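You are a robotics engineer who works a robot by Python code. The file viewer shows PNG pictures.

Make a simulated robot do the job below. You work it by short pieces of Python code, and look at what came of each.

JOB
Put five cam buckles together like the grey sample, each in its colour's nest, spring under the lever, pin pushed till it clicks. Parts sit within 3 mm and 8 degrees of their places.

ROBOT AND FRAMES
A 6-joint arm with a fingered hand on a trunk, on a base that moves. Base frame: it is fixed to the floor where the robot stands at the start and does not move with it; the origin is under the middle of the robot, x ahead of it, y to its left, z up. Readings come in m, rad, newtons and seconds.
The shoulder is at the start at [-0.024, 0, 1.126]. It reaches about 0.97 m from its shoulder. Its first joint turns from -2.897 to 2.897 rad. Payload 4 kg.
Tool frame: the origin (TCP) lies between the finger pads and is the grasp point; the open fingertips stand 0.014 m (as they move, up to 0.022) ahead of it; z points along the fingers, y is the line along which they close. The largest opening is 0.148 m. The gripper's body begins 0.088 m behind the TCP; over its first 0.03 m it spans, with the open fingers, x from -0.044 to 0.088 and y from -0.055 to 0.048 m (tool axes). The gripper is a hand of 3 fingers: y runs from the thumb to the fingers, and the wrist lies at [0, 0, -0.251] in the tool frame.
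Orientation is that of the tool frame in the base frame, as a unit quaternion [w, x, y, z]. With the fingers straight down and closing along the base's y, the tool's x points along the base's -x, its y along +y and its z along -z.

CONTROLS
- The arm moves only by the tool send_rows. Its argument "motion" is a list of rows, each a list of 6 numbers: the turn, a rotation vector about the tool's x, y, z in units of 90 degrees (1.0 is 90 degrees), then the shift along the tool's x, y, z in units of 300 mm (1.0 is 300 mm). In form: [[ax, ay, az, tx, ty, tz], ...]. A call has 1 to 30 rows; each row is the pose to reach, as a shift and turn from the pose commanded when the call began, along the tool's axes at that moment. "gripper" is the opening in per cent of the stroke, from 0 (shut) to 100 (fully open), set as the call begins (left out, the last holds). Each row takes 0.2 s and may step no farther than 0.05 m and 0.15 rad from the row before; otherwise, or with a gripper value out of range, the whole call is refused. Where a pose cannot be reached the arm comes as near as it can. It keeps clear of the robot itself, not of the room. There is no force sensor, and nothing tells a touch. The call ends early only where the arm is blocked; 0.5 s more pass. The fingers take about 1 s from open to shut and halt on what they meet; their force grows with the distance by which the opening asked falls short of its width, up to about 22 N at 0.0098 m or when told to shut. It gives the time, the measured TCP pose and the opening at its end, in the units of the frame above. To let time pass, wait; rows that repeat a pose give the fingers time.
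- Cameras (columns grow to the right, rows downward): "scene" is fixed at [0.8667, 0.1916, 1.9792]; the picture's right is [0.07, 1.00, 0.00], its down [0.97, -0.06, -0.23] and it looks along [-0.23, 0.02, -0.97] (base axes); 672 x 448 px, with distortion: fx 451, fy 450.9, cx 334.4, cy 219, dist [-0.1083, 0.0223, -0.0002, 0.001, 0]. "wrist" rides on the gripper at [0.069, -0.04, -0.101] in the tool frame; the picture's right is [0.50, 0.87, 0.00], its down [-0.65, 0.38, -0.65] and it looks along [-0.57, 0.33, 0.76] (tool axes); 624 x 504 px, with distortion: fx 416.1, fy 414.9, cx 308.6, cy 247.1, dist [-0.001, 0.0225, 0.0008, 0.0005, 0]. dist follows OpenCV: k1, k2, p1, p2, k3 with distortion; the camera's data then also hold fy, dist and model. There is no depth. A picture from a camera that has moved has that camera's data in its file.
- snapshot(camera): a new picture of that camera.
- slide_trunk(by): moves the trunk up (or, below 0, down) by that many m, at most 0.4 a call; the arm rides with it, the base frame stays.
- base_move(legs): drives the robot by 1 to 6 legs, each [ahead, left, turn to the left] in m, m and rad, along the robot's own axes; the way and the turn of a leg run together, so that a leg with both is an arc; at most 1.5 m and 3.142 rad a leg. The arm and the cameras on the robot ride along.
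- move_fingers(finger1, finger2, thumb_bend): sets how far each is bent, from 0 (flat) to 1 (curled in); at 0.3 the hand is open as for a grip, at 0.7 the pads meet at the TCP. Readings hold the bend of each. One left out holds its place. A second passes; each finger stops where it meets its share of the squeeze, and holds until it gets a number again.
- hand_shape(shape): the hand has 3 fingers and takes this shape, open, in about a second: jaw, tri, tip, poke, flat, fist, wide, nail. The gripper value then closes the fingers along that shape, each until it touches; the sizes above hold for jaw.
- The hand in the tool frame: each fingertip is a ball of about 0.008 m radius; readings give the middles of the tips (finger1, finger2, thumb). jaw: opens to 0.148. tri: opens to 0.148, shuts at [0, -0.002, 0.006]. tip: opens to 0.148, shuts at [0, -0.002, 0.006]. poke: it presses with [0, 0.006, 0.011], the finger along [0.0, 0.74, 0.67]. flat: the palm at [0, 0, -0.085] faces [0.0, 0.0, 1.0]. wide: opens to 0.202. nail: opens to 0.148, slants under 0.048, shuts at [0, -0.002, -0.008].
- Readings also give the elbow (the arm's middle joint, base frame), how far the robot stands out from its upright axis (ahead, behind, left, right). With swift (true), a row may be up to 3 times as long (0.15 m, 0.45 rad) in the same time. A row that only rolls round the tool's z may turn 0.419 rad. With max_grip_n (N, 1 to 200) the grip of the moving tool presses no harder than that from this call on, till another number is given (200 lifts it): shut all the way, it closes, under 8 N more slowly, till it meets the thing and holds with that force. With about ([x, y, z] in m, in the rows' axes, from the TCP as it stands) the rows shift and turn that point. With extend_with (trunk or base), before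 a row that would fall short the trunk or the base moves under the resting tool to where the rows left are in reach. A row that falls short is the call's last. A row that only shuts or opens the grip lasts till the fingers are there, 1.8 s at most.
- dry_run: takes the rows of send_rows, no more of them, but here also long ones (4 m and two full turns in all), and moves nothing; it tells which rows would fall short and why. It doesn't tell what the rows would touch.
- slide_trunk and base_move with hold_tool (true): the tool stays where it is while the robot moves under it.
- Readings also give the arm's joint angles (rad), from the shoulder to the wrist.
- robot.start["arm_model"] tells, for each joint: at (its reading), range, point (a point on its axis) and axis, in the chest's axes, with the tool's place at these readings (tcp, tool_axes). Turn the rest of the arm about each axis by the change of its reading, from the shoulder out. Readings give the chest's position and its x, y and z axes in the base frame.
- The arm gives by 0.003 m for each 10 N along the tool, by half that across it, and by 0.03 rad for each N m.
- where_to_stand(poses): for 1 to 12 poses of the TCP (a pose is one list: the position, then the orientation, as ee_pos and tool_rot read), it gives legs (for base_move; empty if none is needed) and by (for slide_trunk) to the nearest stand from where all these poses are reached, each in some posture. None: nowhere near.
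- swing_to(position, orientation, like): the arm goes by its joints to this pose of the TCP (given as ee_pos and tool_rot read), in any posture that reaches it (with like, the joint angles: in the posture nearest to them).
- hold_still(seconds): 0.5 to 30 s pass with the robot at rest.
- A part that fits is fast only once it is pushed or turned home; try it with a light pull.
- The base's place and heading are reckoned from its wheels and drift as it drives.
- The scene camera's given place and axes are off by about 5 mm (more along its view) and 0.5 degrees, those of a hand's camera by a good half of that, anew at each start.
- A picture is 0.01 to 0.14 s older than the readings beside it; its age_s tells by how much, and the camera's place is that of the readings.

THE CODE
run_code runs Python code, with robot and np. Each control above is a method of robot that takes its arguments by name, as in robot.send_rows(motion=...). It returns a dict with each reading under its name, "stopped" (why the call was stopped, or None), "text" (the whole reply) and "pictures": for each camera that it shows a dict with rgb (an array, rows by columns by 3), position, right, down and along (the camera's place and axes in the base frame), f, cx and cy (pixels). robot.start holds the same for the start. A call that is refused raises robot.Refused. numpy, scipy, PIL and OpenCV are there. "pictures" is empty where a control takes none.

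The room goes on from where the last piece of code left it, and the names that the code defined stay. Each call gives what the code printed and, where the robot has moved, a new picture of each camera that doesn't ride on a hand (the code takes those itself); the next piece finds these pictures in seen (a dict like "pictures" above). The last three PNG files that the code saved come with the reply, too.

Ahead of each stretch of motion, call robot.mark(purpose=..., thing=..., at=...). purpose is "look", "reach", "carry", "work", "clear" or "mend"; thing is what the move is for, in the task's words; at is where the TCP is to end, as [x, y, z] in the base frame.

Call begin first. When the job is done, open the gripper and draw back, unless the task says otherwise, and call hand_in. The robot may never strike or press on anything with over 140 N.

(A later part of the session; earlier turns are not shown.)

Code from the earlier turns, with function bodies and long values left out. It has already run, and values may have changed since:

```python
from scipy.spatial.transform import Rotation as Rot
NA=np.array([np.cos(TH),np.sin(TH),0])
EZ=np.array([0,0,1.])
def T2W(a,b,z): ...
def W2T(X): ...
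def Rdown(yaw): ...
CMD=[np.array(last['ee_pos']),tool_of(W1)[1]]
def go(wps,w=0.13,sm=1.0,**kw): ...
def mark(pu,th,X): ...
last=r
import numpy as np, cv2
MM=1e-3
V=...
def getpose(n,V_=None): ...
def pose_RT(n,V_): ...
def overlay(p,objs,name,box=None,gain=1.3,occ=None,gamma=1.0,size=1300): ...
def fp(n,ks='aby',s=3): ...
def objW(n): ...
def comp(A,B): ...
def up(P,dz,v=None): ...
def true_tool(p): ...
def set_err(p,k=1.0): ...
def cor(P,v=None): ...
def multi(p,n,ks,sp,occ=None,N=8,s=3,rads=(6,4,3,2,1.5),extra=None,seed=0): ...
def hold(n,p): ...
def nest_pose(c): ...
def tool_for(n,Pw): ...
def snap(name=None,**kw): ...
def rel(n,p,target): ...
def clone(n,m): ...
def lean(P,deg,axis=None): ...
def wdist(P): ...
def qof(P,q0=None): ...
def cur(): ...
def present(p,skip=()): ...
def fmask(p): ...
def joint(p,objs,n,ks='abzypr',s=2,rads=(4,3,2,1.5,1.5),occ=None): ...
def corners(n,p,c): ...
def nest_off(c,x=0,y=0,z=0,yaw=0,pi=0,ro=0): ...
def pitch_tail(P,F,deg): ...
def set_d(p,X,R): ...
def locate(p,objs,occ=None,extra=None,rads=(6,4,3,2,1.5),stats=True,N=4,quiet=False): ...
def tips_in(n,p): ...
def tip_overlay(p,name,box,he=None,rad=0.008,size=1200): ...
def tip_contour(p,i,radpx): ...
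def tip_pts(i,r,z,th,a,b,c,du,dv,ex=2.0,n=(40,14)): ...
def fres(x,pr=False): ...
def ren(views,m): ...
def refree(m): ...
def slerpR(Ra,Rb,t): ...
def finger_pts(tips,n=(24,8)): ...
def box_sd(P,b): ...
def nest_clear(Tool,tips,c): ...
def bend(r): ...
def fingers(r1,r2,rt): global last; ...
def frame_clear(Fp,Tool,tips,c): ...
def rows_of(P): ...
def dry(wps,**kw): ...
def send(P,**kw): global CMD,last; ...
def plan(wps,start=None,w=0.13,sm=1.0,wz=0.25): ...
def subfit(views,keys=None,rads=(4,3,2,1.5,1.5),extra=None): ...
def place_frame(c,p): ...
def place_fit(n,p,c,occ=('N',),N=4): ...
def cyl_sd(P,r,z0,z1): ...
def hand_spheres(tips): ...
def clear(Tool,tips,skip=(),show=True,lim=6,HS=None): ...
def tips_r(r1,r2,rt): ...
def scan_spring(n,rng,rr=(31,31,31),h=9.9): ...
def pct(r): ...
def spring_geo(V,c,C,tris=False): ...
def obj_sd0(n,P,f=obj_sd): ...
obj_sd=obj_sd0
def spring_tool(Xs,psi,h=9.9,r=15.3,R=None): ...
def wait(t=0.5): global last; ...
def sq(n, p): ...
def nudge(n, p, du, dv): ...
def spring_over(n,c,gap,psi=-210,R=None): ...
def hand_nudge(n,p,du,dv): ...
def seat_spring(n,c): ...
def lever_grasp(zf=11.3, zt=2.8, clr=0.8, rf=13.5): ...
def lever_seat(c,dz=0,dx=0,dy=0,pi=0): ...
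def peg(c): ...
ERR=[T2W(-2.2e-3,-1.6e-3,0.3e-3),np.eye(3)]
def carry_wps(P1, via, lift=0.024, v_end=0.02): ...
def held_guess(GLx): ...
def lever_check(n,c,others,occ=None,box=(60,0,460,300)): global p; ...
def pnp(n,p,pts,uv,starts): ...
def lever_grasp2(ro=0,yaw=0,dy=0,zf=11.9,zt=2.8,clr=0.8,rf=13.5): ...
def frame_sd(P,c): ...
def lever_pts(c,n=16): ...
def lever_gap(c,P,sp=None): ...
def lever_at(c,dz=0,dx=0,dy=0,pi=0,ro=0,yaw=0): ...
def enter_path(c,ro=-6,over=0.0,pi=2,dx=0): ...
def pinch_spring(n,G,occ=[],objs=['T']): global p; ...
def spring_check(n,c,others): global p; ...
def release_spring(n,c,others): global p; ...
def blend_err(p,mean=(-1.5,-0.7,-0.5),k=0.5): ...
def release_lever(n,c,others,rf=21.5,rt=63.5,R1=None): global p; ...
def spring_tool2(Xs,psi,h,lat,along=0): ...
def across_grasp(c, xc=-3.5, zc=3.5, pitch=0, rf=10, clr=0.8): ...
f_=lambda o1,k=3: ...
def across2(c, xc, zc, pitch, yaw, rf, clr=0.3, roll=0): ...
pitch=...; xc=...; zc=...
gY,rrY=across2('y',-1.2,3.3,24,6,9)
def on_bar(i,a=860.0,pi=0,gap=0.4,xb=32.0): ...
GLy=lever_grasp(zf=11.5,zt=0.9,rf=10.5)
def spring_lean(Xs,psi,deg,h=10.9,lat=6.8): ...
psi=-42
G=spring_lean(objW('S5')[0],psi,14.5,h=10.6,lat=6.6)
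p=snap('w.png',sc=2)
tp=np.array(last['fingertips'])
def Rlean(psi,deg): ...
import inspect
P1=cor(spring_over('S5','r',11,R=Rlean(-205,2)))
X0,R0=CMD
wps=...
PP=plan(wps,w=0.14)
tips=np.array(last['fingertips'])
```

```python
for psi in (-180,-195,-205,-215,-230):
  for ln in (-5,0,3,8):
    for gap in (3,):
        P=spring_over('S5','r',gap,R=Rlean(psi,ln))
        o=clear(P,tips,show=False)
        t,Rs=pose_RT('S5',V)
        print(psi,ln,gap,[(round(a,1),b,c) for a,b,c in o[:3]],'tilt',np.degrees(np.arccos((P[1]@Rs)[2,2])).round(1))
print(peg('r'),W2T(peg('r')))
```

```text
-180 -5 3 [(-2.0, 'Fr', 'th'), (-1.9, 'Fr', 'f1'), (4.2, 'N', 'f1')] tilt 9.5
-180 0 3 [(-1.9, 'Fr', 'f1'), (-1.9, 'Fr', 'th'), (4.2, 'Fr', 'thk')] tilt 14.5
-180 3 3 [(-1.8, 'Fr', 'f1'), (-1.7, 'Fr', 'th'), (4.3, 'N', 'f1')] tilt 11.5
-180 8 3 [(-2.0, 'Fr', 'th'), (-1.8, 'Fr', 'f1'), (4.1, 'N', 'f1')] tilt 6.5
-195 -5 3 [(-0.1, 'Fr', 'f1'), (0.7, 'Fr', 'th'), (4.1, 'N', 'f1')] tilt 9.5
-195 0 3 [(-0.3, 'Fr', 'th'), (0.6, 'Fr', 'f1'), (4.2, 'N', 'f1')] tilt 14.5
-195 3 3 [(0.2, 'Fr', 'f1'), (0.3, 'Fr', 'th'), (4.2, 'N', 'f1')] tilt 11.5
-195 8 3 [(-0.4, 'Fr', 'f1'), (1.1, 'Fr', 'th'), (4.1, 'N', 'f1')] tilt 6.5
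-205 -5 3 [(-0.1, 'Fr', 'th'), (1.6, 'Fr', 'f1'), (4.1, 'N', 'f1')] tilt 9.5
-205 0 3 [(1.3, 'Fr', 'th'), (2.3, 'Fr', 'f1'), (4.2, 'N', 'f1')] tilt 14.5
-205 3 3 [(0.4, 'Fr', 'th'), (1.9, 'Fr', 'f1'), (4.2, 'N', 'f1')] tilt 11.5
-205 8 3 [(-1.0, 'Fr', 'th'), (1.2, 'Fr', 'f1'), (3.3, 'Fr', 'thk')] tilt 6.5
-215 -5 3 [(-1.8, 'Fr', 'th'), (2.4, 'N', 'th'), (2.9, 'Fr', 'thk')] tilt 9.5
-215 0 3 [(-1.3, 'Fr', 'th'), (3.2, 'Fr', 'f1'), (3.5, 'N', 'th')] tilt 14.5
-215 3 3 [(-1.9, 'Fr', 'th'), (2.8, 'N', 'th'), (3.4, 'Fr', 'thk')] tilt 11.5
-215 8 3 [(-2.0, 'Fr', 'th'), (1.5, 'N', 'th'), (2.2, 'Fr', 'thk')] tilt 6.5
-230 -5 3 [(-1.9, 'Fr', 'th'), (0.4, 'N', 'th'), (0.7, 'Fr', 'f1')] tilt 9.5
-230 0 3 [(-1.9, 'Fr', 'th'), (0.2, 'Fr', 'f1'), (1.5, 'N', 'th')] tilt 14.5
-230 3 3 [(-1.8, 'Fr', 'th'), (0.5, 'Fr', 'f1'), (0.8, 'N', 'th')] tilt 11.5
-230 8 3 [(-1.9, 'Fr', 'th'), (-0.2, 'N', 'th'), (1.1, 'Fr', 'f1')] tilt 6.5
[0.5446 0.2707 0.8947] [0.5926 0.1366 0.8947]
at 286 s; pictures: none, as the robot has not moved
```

```python
mark('carry','spring',spring_over('S5','r',3,R=Rlean(-205,2))[0])
go(wps,w=0.14)
spring_check('S5','r',['Fg','Lg','Fk','Lk'])
```

```text
t 291.8 T [0.5846 0.1357 0.923 ] err mm [-1.9 -1.2 -0.7] rot err 0.002 gap 0.0094 bend [0.67, 0.61, 0.67] q [-0.452, 0.326, 0.0, 2.149, -0.087, 0.583, 2.489] stop None
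pic 108 6 tool [0.5839 0.1351 0.9233]
108:Fr n241 in0.47 r0.62; 108:N n771 in0.73 r0.38; 108:Fg n98 in0.69 r0.47; 108:Lg n131 in0.37 r0.66; 108:Fk n176 in0.82 r0.45; 108:Lk n88 in0.74 r0.43;
Fr a=592.80(0.06) b=152.47(0.05) y=90.30(0.17)
d108 0=0.15(0.03) 1=0.98(0.04) 2=0.64(0.05) 3=-0.50(1.01) 4=-0.43(1.05) 5=2.32(0.37)
loc scores [0.63, 0.52, 0.5, 0.46]
true-cmd mm [-2.3  -0.99  0.27] rot(table axes) mrad [-1.  -1.9 -4.3] | true-cam [0.37 0.92 0.64] | true-read [-0.38  0.22  0.98]
S5 vs place: xyz mm [-0.96 -0.23 11.79] yaw,pitch,roll [-162.84   12.33    2.77]
peg px [[309.7 144.4]]
at 292 s; pictures: scene, w.png, o1.png
```

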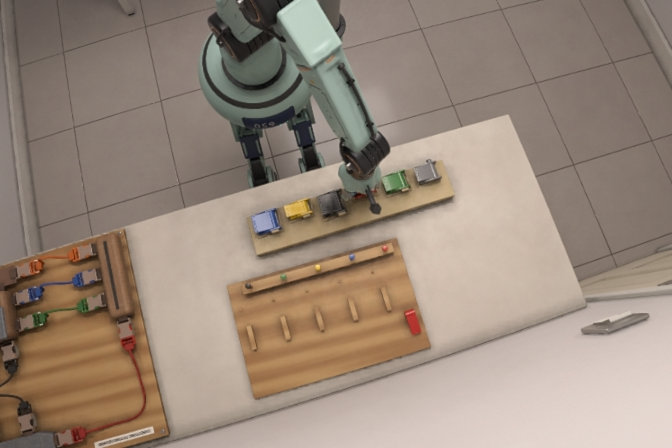

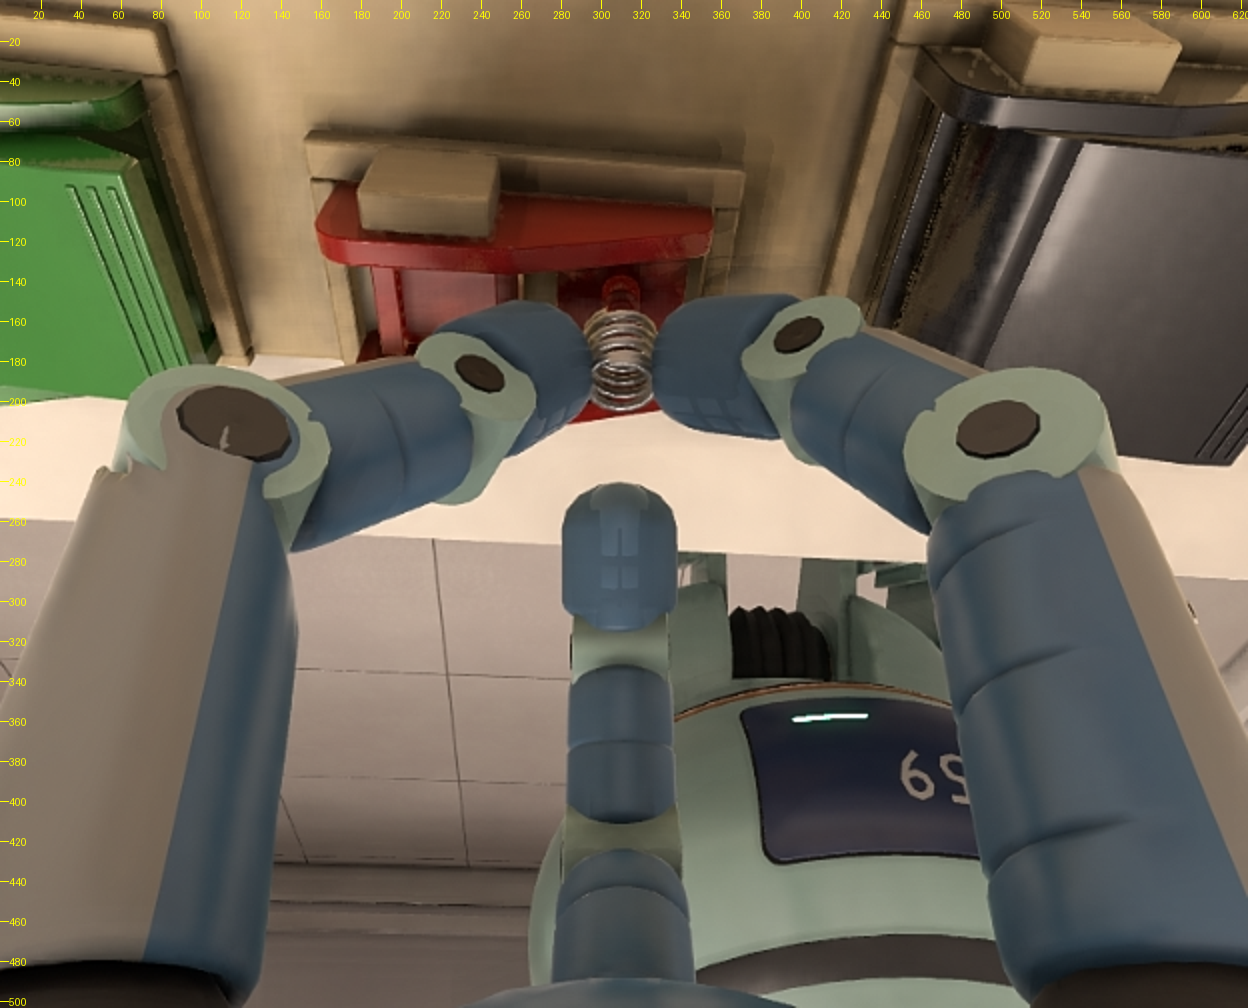

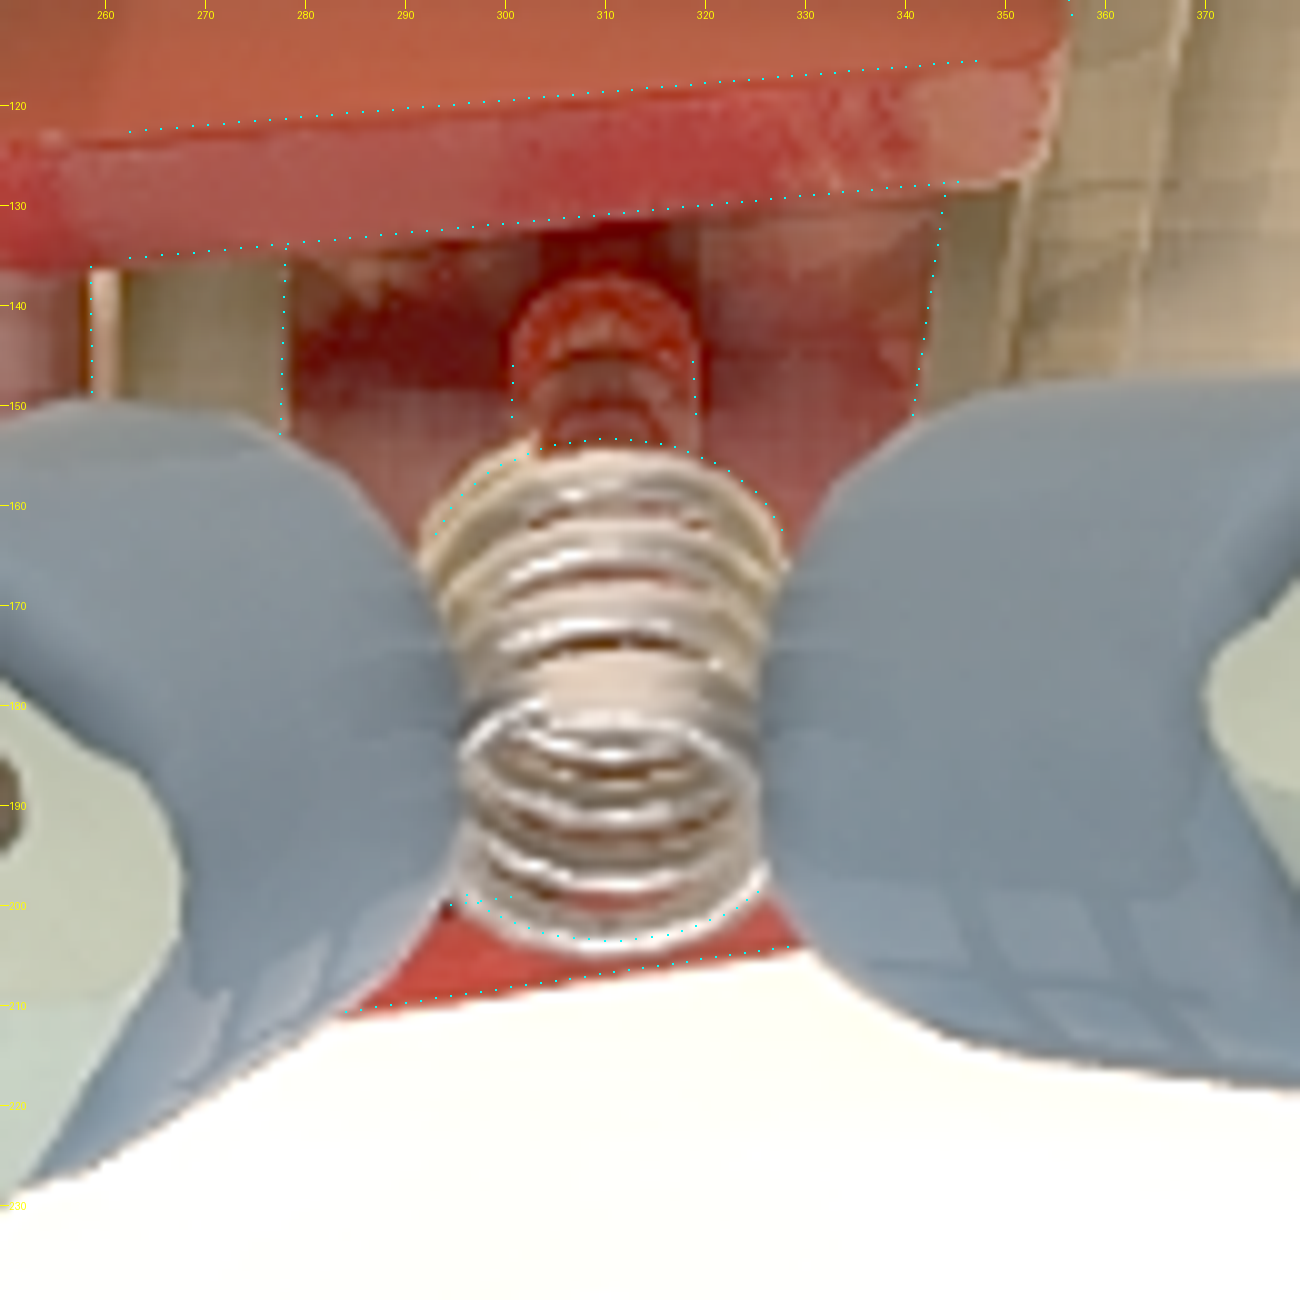

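```python
hand_nudge('S5',p,-0.2,0.7)
blend_err(p,(-1.6,-0.7,-0.5),0.5)
P=spring_over('S5','r',3,R=Rlean(-205,2));clear(P,np.array(last['fingertips']))
go([cor(up(P,0.004),0.004),cor(P,0.002)],sm=0)
spring_check('S5','r',['Fg','Lg','Fk','Lk'])
```

```text
[(0.5, 'Fr', 'th'), (1.7, 'Fr', 'f1'), (4.2, 'N', 'f1'), (5.3, 'Fr', 'thk'), (5.4, 'N', 'th')]
t 293.0 T [0.5863 0.1365 0.9124] err mm [-1.1 -0.5 -2.9] rot err 0.0057 gap 0.0094 bend [0.67, 0.61, 0.67] q [-0.45, 0.351, 0.0, 2.145, -0.089, 0.562, 2.489] stop None
pic 109 6 tool [0.5862 0.1349 0.9144]
109:Fr n220 in0.89 r0.32; 109:N n820 in0.74 r0.39; 109:Fg n85 in0.73 r0.45; 109:Lg n120 in0.42 r0.54; 109:Fk n157 in0.79 r0.42; 109:Lk n73 in0.75 r0.41;
Fr a=592.44(0.04) b=152.25(0.07) y=90.69(0.11)
d109 0=-0.39(0.02) 1=1.28(0.03) 2=0.32(0.04) 3=-2.01(0.94) 4=-0.16(0.95) 5=0.06(0.39)
loc scores [0.61, 0.6, 0.45, 0.43]
true-cmd mm [-1.31 -0.73 -0.57] rot(table axes) mrad [-2.5 -3.9 -4.2] | true-cam [-0.08  1.34  0.32] | true-read [-0.2  -0.24  2.34]
S5 vs place: xyz mm [0.94 0.28 2.56] yaw,pitch,roll [-162.7    12.37    2.84]
peg px [[310.8 164.3]]
at 293 s; pictures: scene, w.png, o1.png
```

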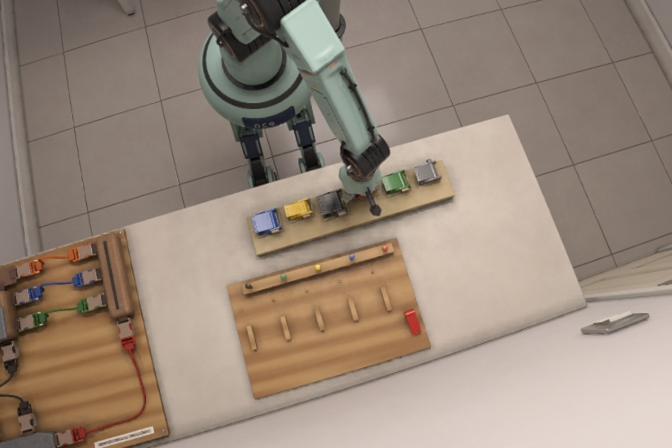

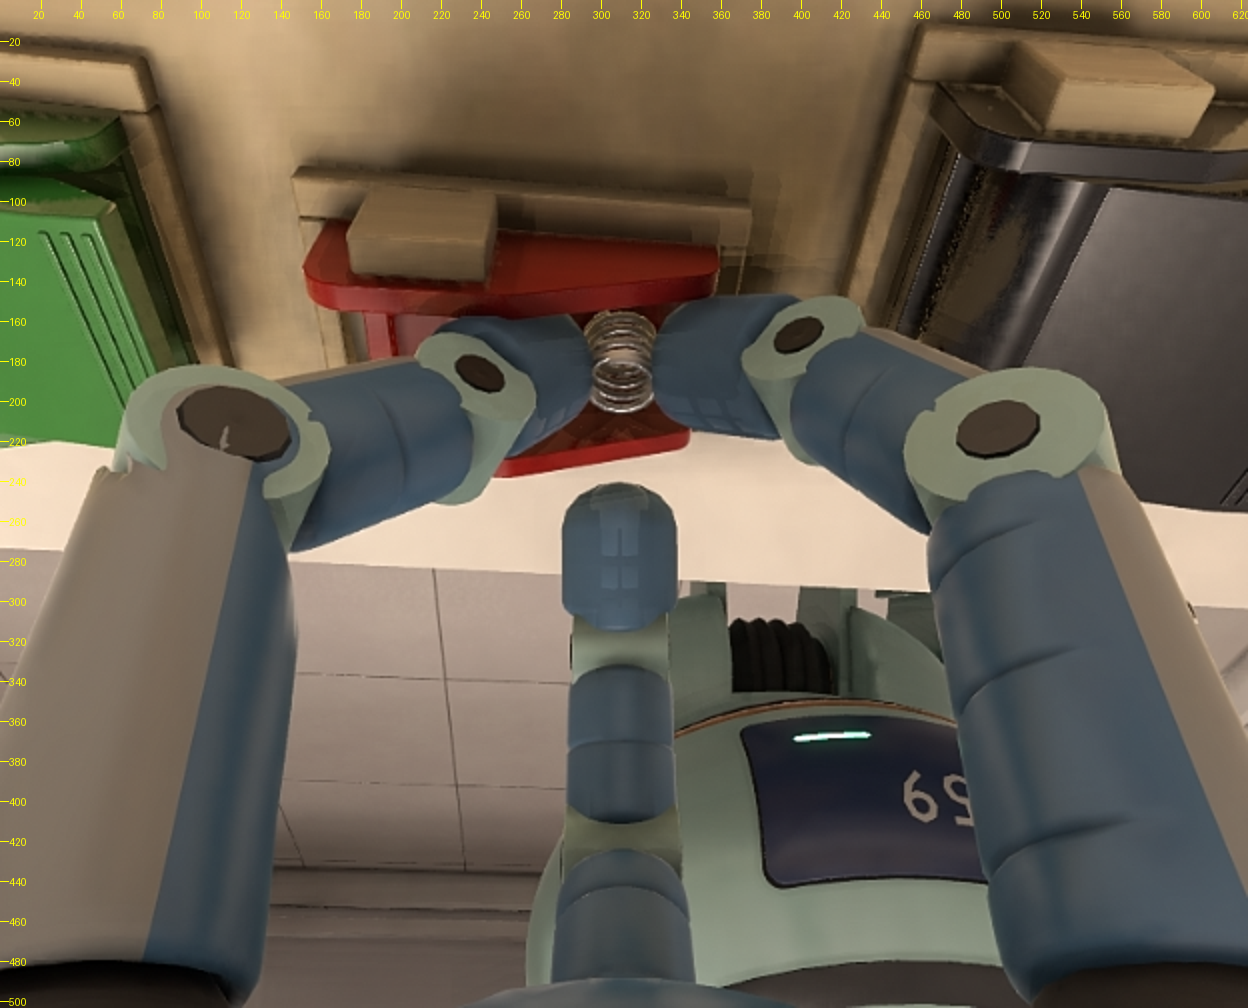

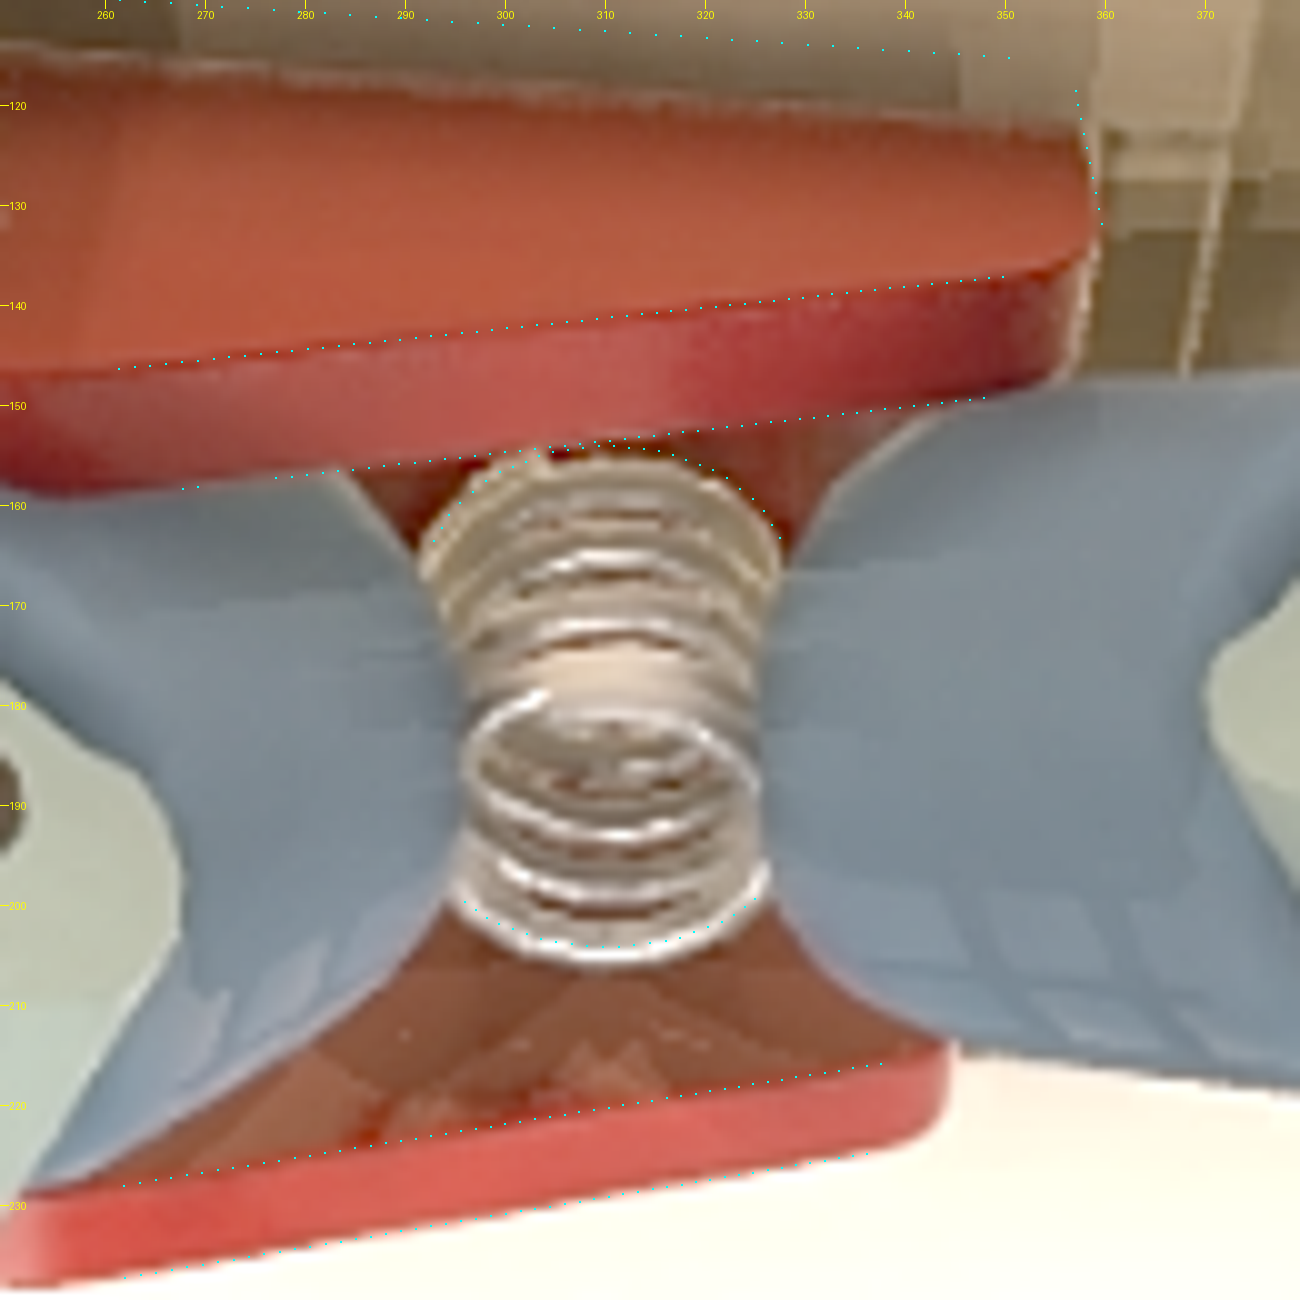

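```python
Tt=true_tool(p)
for r1,rt in [(14.4,13.9),(16.5,15.5),(17,16),(19,15),(19,17.5)]:
    print(r1,rt,end=' ');clear(Tt,tips_r(r1,24,rt),lim=4)
```

```text
14.4 13.9 [(-0.3, 'Fr', 'th'), (0.8, 'Fr', 'f1'), (3.1, 'N', 'f1')]
16.5 15.5 [(-0.9, 'Fr', 'th'), (-0.2, 'Fr', 'f1'), (3.1, 'N', 'f1'), (4.0, 'N', 'th')]
17 16 [(-0.9, 'Fr', 'th'), (-0.1, 'Fr', 'f1'), (3.1, 'N', 'f1'), (3.7, 'N', 'th')]
19 15 [(-0.8, 'Fr', 'th'), (0.0, 'Fr', 'f1'), (3.5, 'N', 'f1')]
19 17.5 [(-1.1, 'Fr', 'th'), (0.0, 'Fr', 'f1'), (3.1, 'N', 'th'), (3.5, 'N', 'f1'), (4.0, 'Fr', 'thk')]
at 293 s; pictures: none, as the robot has not moved
```

```python
mark('clear','spring',CMD[0]+EZ*0.03)
fingers(19,None,16.5)
go([up(CMD,0.010,0.005),up(CMD,0.030,0.012)],sm=0,max_grip_n=30)
seat_spring('S5','r')
p=snap('w.png',sc=2)
locate(p,['Fr','N','Fg','Lg','Fk','Lk'],['S5'],extra=fp('Fr','aby',0.7),stats=False)
overlay(p,['Fr','S5'],'o2.png',box=(240,70,390,210),gamma=0.6)
```

```text
t 293.8 T [0.5862 0.1364 0.9125] err mm [-1.2 -0.6 -2.8] rot err 0.0057 gap 0.0158 bend [0.65, 0.61, 0.64] q [-0.45, 0.349, 0.0, 2.145, -0.089, 0.562, 2.489] stop None
[[14.3, 9.1, 6.1], [-20.8, 12.2, 6.5], [0.5, -18.1, 6.0]]
t 295.0 T [0.5856 0.1357 0.9444] err mm [-1.8 -1.2 -0.9] rot err 0.0057 gap 0.0162 bend [0.64, 0.61, 0.65] q [-0.454, 0.283, 0.0, 2.133, -0.08, 0.641, 2.482] stop None
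pic 110 6 tool [0.5859 0.135  0.9455]
loc scores [0.69, 0.69, 0.66, 0.53]
true-cmd mm [-1.61 -0.55  0.17] rot(table axes) mrad [-5.  -4.2 -3.4] | true-cam [-0.07  1.39  0.02] | true-read [0.2  0.69 1.07]
at 295 s; pictures: scene, w.png, o2.png
```

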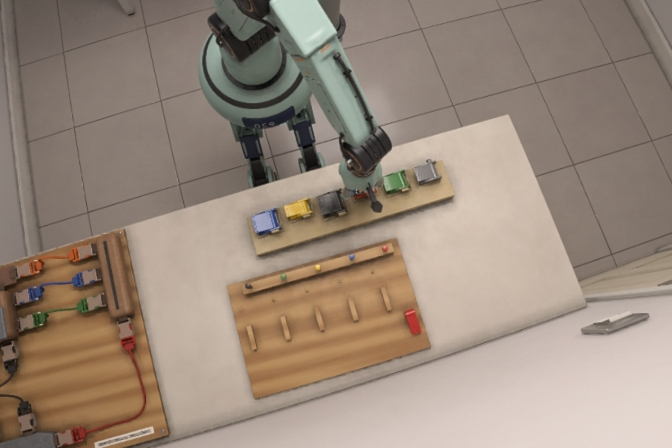

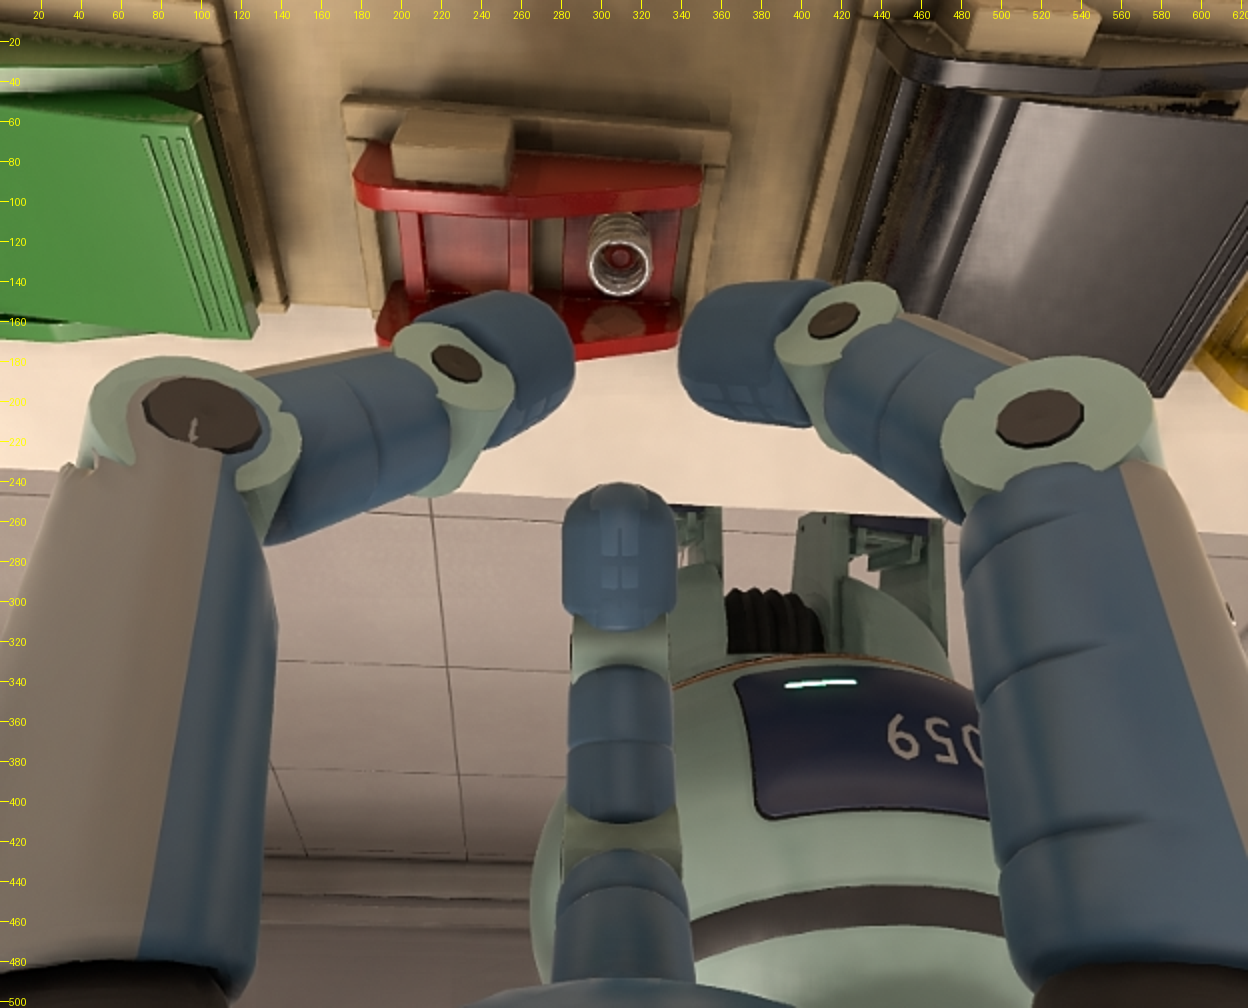

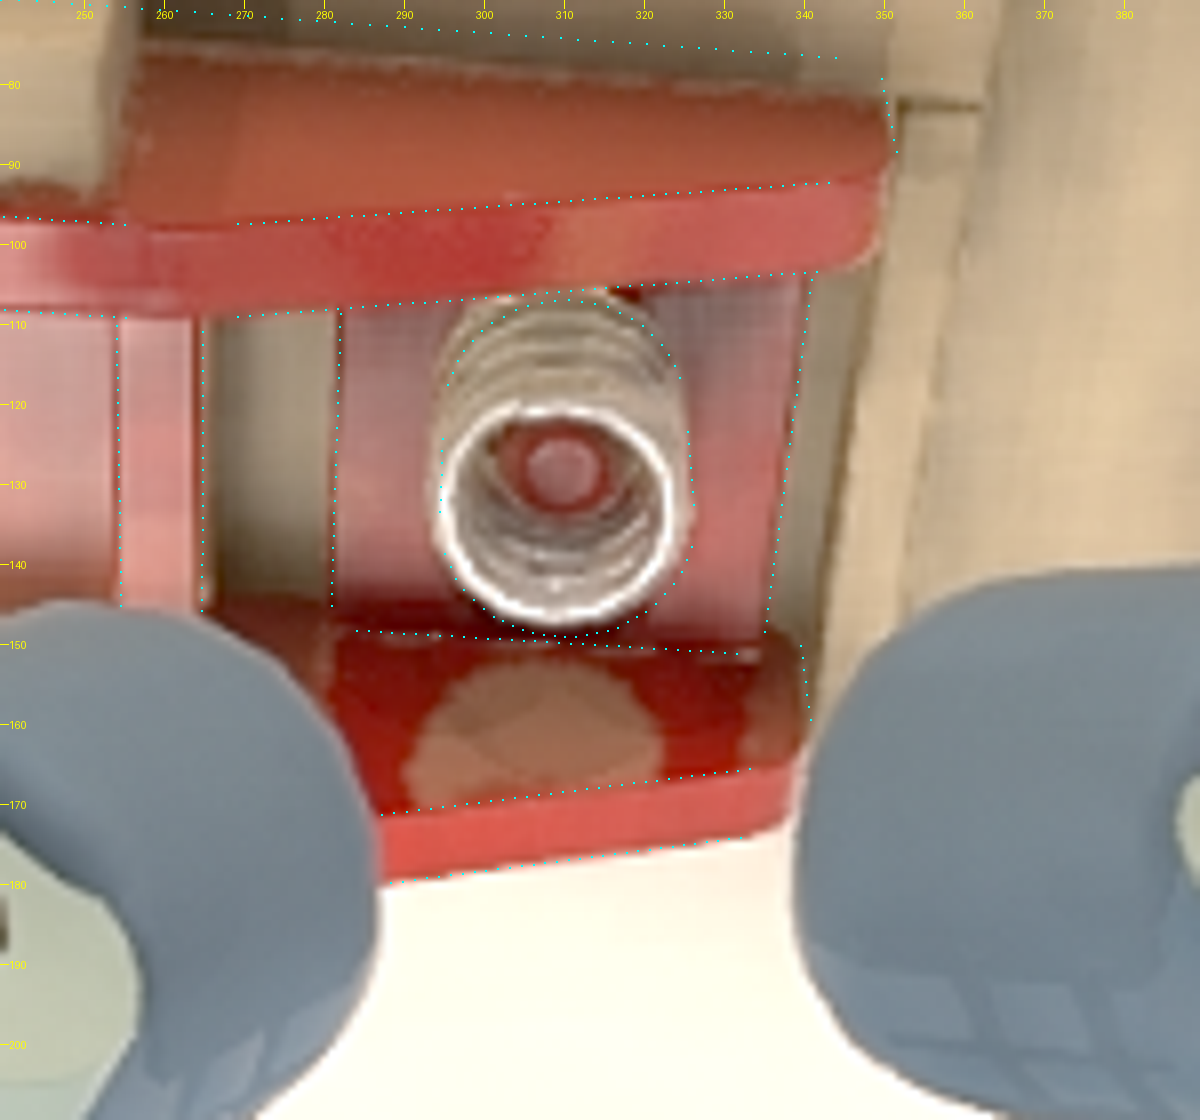

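```python
print(getpose('Lr'),V.get('Lr.on'))
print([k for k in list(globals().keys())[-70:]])
for k in ['G','G2','GA','Gy','rs','rr']:
    if k in globals(): print(k,globals()[k])
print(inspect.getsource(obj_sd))
```

```text
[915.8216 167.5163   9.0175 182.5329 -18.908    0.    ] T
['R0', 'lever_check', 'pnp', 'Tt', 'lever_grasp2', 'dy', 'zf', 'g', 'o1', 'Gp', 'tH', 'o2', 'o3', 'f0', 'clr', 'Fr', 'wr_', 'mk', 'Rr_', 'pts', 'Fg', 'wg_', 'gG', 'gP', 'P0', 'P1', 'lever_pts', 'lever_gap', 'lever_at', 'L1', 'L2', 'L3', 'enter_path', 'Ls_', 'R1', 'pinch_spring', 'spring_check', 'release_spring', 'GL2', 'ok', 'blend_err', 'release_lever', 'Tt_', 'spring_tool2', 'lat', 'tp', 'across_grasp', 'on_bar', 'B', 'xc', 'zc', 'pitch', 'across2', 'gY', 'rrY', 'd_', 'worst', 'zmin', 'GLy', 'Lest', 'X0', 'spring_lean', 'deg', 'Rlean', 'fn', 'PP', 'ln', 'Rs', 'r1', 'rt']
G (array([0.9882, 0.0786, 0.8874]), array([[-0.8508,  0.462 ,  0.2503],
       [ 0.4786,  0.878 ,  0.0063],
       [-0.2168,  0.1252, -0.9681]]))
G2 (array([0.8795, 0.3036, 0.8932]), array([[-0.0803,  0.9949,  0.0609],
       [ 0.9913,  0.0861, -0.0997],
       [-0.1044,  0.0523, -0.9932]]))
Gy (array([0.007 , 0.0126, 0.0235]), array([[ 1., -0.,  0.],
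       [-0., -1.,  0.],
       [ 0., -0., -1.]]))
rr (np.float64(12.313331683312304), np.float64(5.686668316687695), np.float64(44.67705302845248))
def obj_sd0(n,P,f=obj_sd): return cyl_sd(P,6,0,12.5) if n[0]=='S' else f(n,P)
at 295 s; pictures: none, as the robot has not moved
```

```python
print(gY[0]/MM,Rot.from_matrix(gY[1]@np.diag([1,-1,-1])).as_euler('YXZ',degrees=True),rrY,xc,zc,pitch)
print((gY[0]/MM+tips_r(*rrY)/MM@gY[1].T).round(1))
print(GLy[0]/MM)
Lw=objW('Lr')
res=[]
for pitch_ in (0,5,10,14,19,24):
  for yaw_ in (-20,0,20):
    for roll_ in (-4,0,4):
        g_,rr_=across2('r',-2.5,2.0,pitch_,yaw_,9,roll=roll_)
        P=comp(Lw,g_);o=clear(P,tips_r(rr_[0],rr_[1],rr_[2]+6),skip=['Lr'],show=False)
        B_=comp(on_bar(4,pi=-6),g_);o2=clear(B_,tips_r(*rr_),skip=['Lr'],show=False)
        print(pitch_,yaw_,roll_,np.round(rr_,1),'wd',wdist(P),'lean',np.round(lean(P[1]),1),(round(o[0][0],1),)+o[0][1:],'bar',wdist(B_),(round(o2[0][0],1),)+o2[0][1:])
```

```text
[ -0.4784 -19.3447   9.5465] [24.  0.  6.] (np.float64(10.638364819321366), np.float64(7.361635180678634), np.float64(42.951775660717075)) -0.5 4 28
[[  6.  -23.7   0.1]
 [ -8.4 -23.7   6.5]
 [ -7.   23.4   5.9]]
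[-51.4923   0.      16.6833]
Traceback (most recent call last):
  File "code188", line 12, in <module>
    print(pitch_,yaw_,roll_,np.round(rr_,1),'wd',wdist(P),'lean',np.round(lean(P[1]),1),(round(o[0][0],1),)+o[0][1:],'bar',wdist(B_),(round(o2[0][0],1),)+o2[0][1:])
                                                                          ~~~~^^^^^^
TypeError: lean() missing 1 required positional argument: 'deg'
at 295 s; pictures: none, as the robot has not moved
```

```python
def tilt(R): return round(float(np.degrees(np.arccos(-R[2,2]))),1)
for pitch_ in (14,19,24,28):
  for yaw_ in (0,6):
        g_,rr_=across2('r',-1.2,3.3,pitch_,yaw_,9)
        P=comp(Lw,g_);o=clear(P,tips_r(rr_[0],rr_[1],rr_[2]+6),skip=['Lr'],show=False)
        B_=comp(on_bar(4,pi=-6),g_);o2=clear(B_,tips_r(*rr_),skip=['Lr'],show=False)
        print(pitch_,yaw_,np.round(rr_,1),'wd',wdist(P),'lean',tilt(P[1]),(round(o[0][0],1),)+o[0][1:],'bar',wdist(B_),tilt(B_[1]),(round(o2[0][0],1),)+o2[0][1:],(g_[0]/MM+tips_r(*rr_)/MM@g_[1].T).round(1).tolist())
print({k:round(v,2) for k,v in V.items() if k[0]=='l' or k[:2] in('wr','wy')})
```

```text
14 0 [ 9.   9.  37.5] wd 0.7514 lean 4.9 (1.0, 'T', 'f2') bar 0.6979 8.0 (3.8, 'T', 'f1') [[6.4, -21.1, 1.4], [-8.8, -21.1, 5.2], [-1.2, 20.8, 3.3]]
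14 6 [10.6  7.4 37.8] wd 0.7532 lean 4.9 (0.9, 'T', 'f2') bar 0.6975 8.0 (3.8, 'T', 'f1') [[6.4, -21.1, 1.4], [-8.8, -21.1, 5.2], [-6.9, 20.8, 4.7]]
19 0 [ 9.   9.  37.5] wd 0.7296 lean 0.1 (1.8, 'T', 'f1') bar 0.7051 13.0 (2.9, 'T', 'f1') [[6.2, -21.1, 0.8], [-8.6, -21.1, 5.8], [-1.2, 20.8, 3.3]]
19 6 [10.6  7.4 37.8] wd 0.7315 lean 0.1 (1.8, 'T', 'f2') bar 0.7046 13.0 (2.8, 'T', 'f1') [[6.2, -21.1, 0.7], [-8.6, -21.1, 5.9], [-6.7, 20.8, 5.2]]
24 0 [ 9.   9.  37.5] wd 0.7079 lean 5.1 (0.8, 'T', 'f1') bar 0.7127 18.0 (2.0, 'T', 'f1') [[5.9, -21.1, 0.1], [-8.3, -21.1, 6.5], [-1.2, 20.8, 3.3]]
24 6 [10.6  7.4 37.8] wd 0.7097 lean 5.1 (0.9, 'T', 'f1') bar 0.7122 18.0 (1.9, 'T', 'f1') [[6.0, -21.1, 0.1], [-8.4, -21.1, 6.5], [-6.5, 20.8, 5.7]]
28 0 [ 9.   9.  37.5] wd 0.6906 lean 9.1 (0.0, 'T', 'f1') bar 0.7191 22.0 (1.4, 'T', 'f1') [[5.7, -21.1, -0.4], [-8.1, -21.1, 7.0], [-1.2, 20.8, 3.3]]
28 6 [10.6  7.4 37.8] wd 0.6925 lean 9.1 (0.0, 'T', 'f1') bar 0.7186 22.0 (1.3, 'T', 'f1') [[5.7, -21.1, -0.4], [-8.1, -21.1, 7.0], [-6.4, 20.8, 6.0]]
{'wy': 37.94, 'wr': 32.86, 'lgap': 1.25, 'lR': 8.99, 'lL': 47.48, 'lt1': 14.43, 'lt0': 9.44, 'lt2': 8.22, 'lu': 3.43, 'lk': 38.03, 'lbr': 3.04, 'lbw': 31.29, 'lb0': -24.6, 'lb1': -7.7}
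at 295 s; pictures: none, as the robot has not moved
```

```python
gR,rrR=across2('r',-1.2,3.5,24,6,9,clr=0.6)
GP=comp(objW('Lr'),gR)
ERR[0]=T2W(-1.3e-3,-2.3e-3,0.6e-3);ERR[1]=np.eye(3)
Pl=cor((GP[0]-GP[1][:,2]*0.025,GP[1]))
X0,R0=CMD
Rm=Rdown(-100)
wps=[(T2W(0.66,0.145,0.975),slerpR(R0,Rm,0.55)),(T2W(0.74,0.15,0.985),Rm),(T2W(0.84,0.15,0.965),slerpR(Rm,Pl[1],0.7)),(Pl[0]+EZ*0.008,Pl[1]),(Pl[0],Pl[1],0.01)]
tp=tips_r(rrR[0],rrR[1],rrR[2]+7)
for P in plan(wps,w=0.14)[::3]:
    print(W2T(P[0]).round(3),wdist(P),end=' ');clear(P,tp,lim=10)
print(wdist(Pl));dry(wps,w=0.14)
```

```text
[0.59  0.137 0.946] 0.4199 (14.5, 'Lg', 'th')
[0.617 0.14  0.957] 0.4462 (24.6, 'Lg', 'th')
[0.647 0.144 0.97 ] 0.475 (38.3, 'Lg', 'th')
[0.682 0.146 0.978] 0.5078 (51.9, 'Lg', 'th')
[0.722 0.149 0.983] 0.5444 (55.5, 'Pr', 'f1')
[0.757 0.15  0.982] 0.575 (54.0, 'Pr', 'f1')
[0.788 0.15  0.975] 0.5991 (52.2, 'Pr', 'th')
[0.819 0.15  0.969] 0.6222 (51.8, 'Pb', 'th')
[0.858 0.159 0.954] 0.6544 (54.5, 'Lr', 'f2')
[0.911 0.184 0.922] 0.7038 (21.4, 'Lr', 'f1')
0.7104
30 every row is in reach
at 295 s; pictures: scene
```

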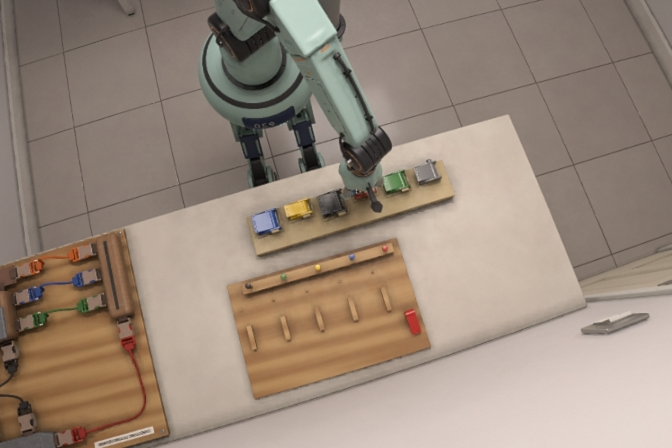

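```python
mark('reach','red lever',GP[0])
fingers(rrR[0],rrR[1],rrR[2]+6)
go(wps,w=0.14)
p=snap('w.png',sc=2)
locate(p,['T','Pr','Pb'],['Lr'],stats=False)
multi(p,'Lr','aby',[1,1,1.5],occ=[],N=6,s=1.5,rads=(5,3,2,1.5))
overlay(p,['Lr','T'],'o1.png',box=(120,0,500,300),gamma=0.8,gain=1.1)
```

```text
t 296.0 T [0.5858 0.1358 0.9442] err mm [-1.6 -1.2 -1.1] rot err 0.0057 gap 0.0367 bend [0.68, 0.7, 0.5] q [-0.454, 0.283, 0.0, 2.133, -0.08, 0.641, 2.482] stop None
[[10.6, 6.0, 6.3], [-7.1, 4.1, 6.2], [0.0, -44.7, 5.7]]
t 302.3 T [0.9164 0.185  0.9102] err mm [-1.4 -1.9 -1.5] rot err 0.0034 gap 0.0368 bend [0.68, 0.7, 0.5] q [-0.344, 1.103, 0.0, 0.618, -0.072, 1.21, -1.398] stop None
pic 111 6 tool [0.9169 0.1843 0.9104]
loc scores [0.79, 0.79, 0.79, 0.79]
true-cmd mm [-1.15 -2.41 -0.2 ] rot(table axes) mrad [-0.5 -0.9 -3.7] | true-cam [-0.33  0.24  1.11] | true-read [ 0.23 -0.48  1.34]
Lr scores [np.float64(0.6), np.float64(0.6), np.float64(0.57), np.float64(0.57), np.float64(0.56), np.float64(0.55)] -> [915.66 167.36   9.02 182.23 -18.91   0.  ]
at 302 s; pictures: scene, w.png, o1.png
```

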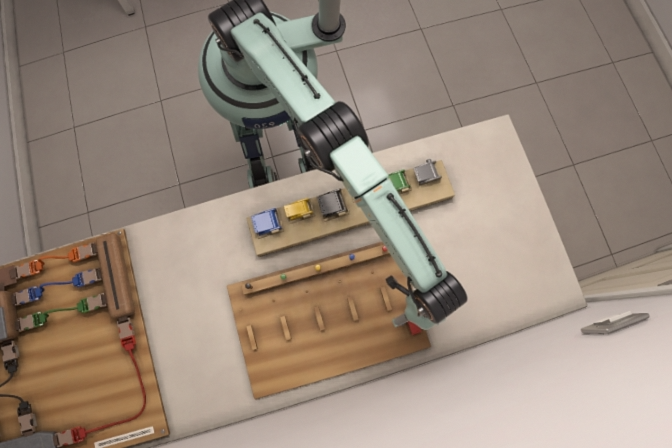

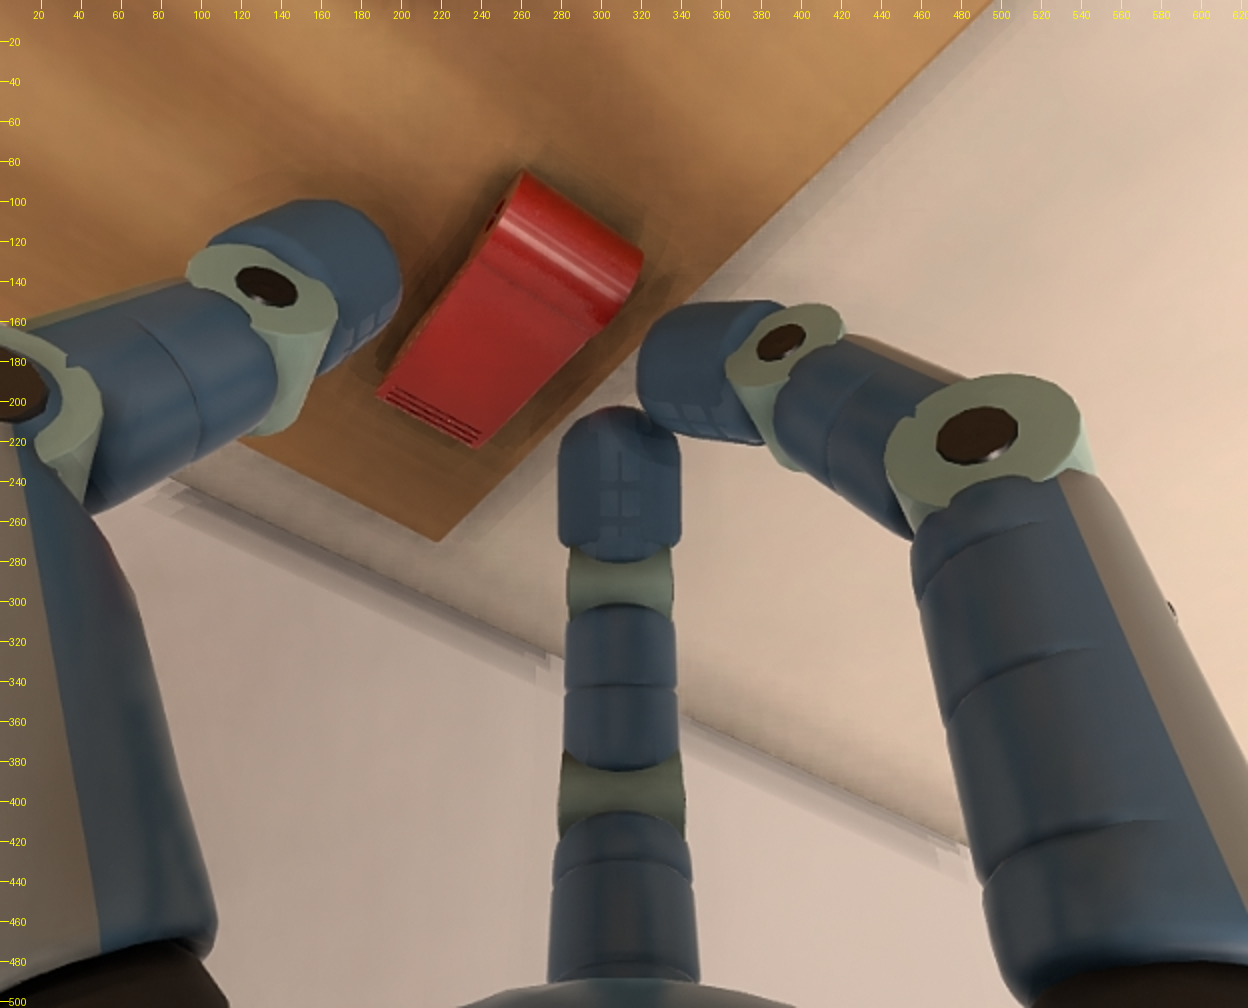

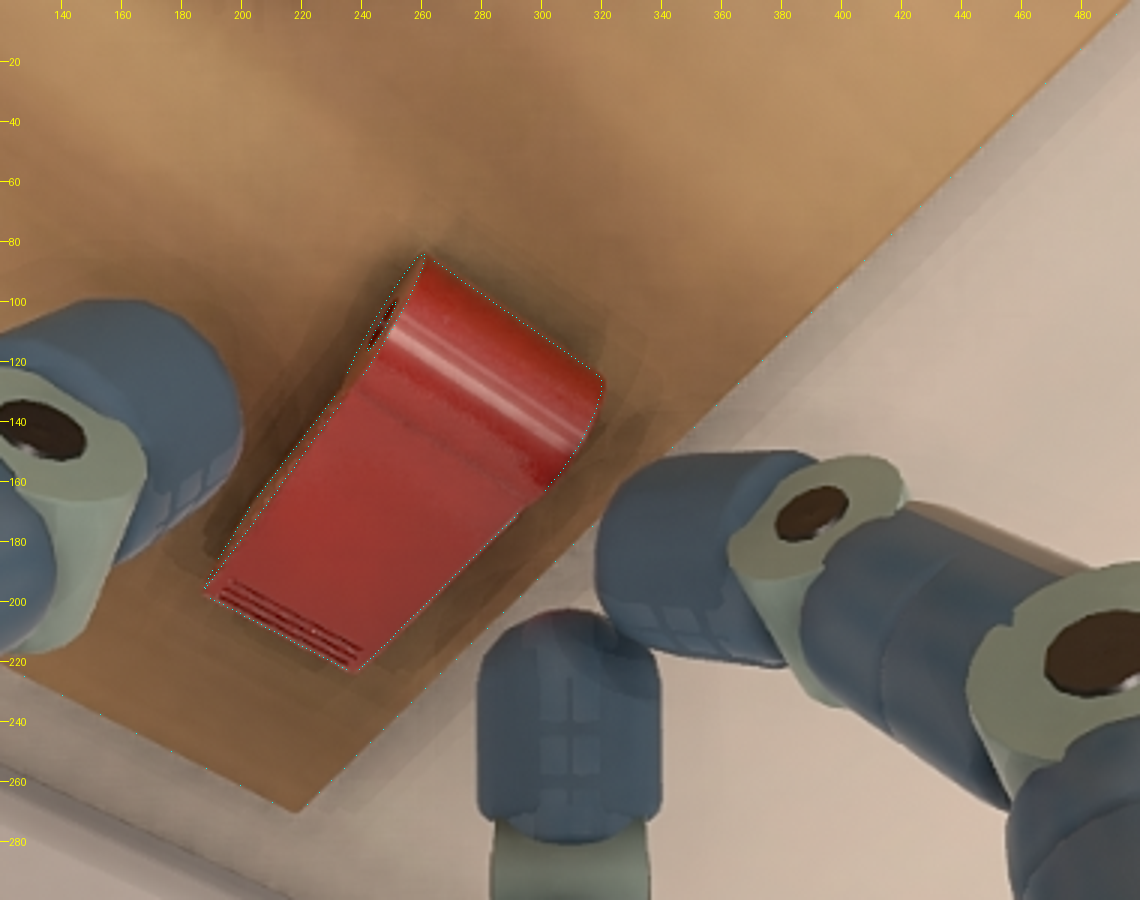

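```python
blend_err(p,(-1.3,-2.3,0.6),0.5)
GP=comp(objW('Lr'),gR)
off=-objW('Lr')[1][:,1]*0.0015
go([cor((GP[0]-GP[1][:,2]*0.008+off,GP[1]),0.01),cor(GP,0.004)],sm=0,max_grip_n=8)
p=snap('w.png',sc=2)
locate(p,['T'],['Lr'],stats=False)
multi(p,'Lr','aby',[1,1,1.5],occ=[],N=4,s=1.5,rads=(5,3,2,1.5))
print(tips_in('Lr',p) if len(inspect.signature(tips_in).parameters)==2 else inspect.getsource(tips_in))
overlay(p,['Lr','T'],'o1.png',box=(120,20,460,300),gamma=0.8,gain=1.1)
```

```text
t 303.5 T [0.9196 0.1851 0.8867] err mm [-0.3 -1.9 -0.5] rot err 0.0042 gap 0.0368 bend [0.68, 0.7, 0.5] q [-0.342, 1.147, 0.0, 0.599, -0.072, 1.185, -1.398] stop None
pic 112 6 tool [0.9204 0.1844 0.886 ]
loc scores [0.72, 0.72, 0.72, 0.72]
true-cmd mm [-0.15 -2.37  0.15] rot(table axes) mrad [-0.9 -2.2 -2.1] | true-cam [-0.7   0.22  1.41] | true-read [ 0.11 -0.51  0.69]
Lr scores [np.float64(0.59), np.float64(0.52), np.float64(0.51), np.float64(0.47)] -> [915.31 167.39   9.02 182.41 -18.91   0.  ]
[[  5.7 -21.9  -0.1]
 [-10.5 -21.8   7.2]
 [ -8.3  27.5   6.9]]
at 304 s; pictures: scene, w.png, o1.png
```

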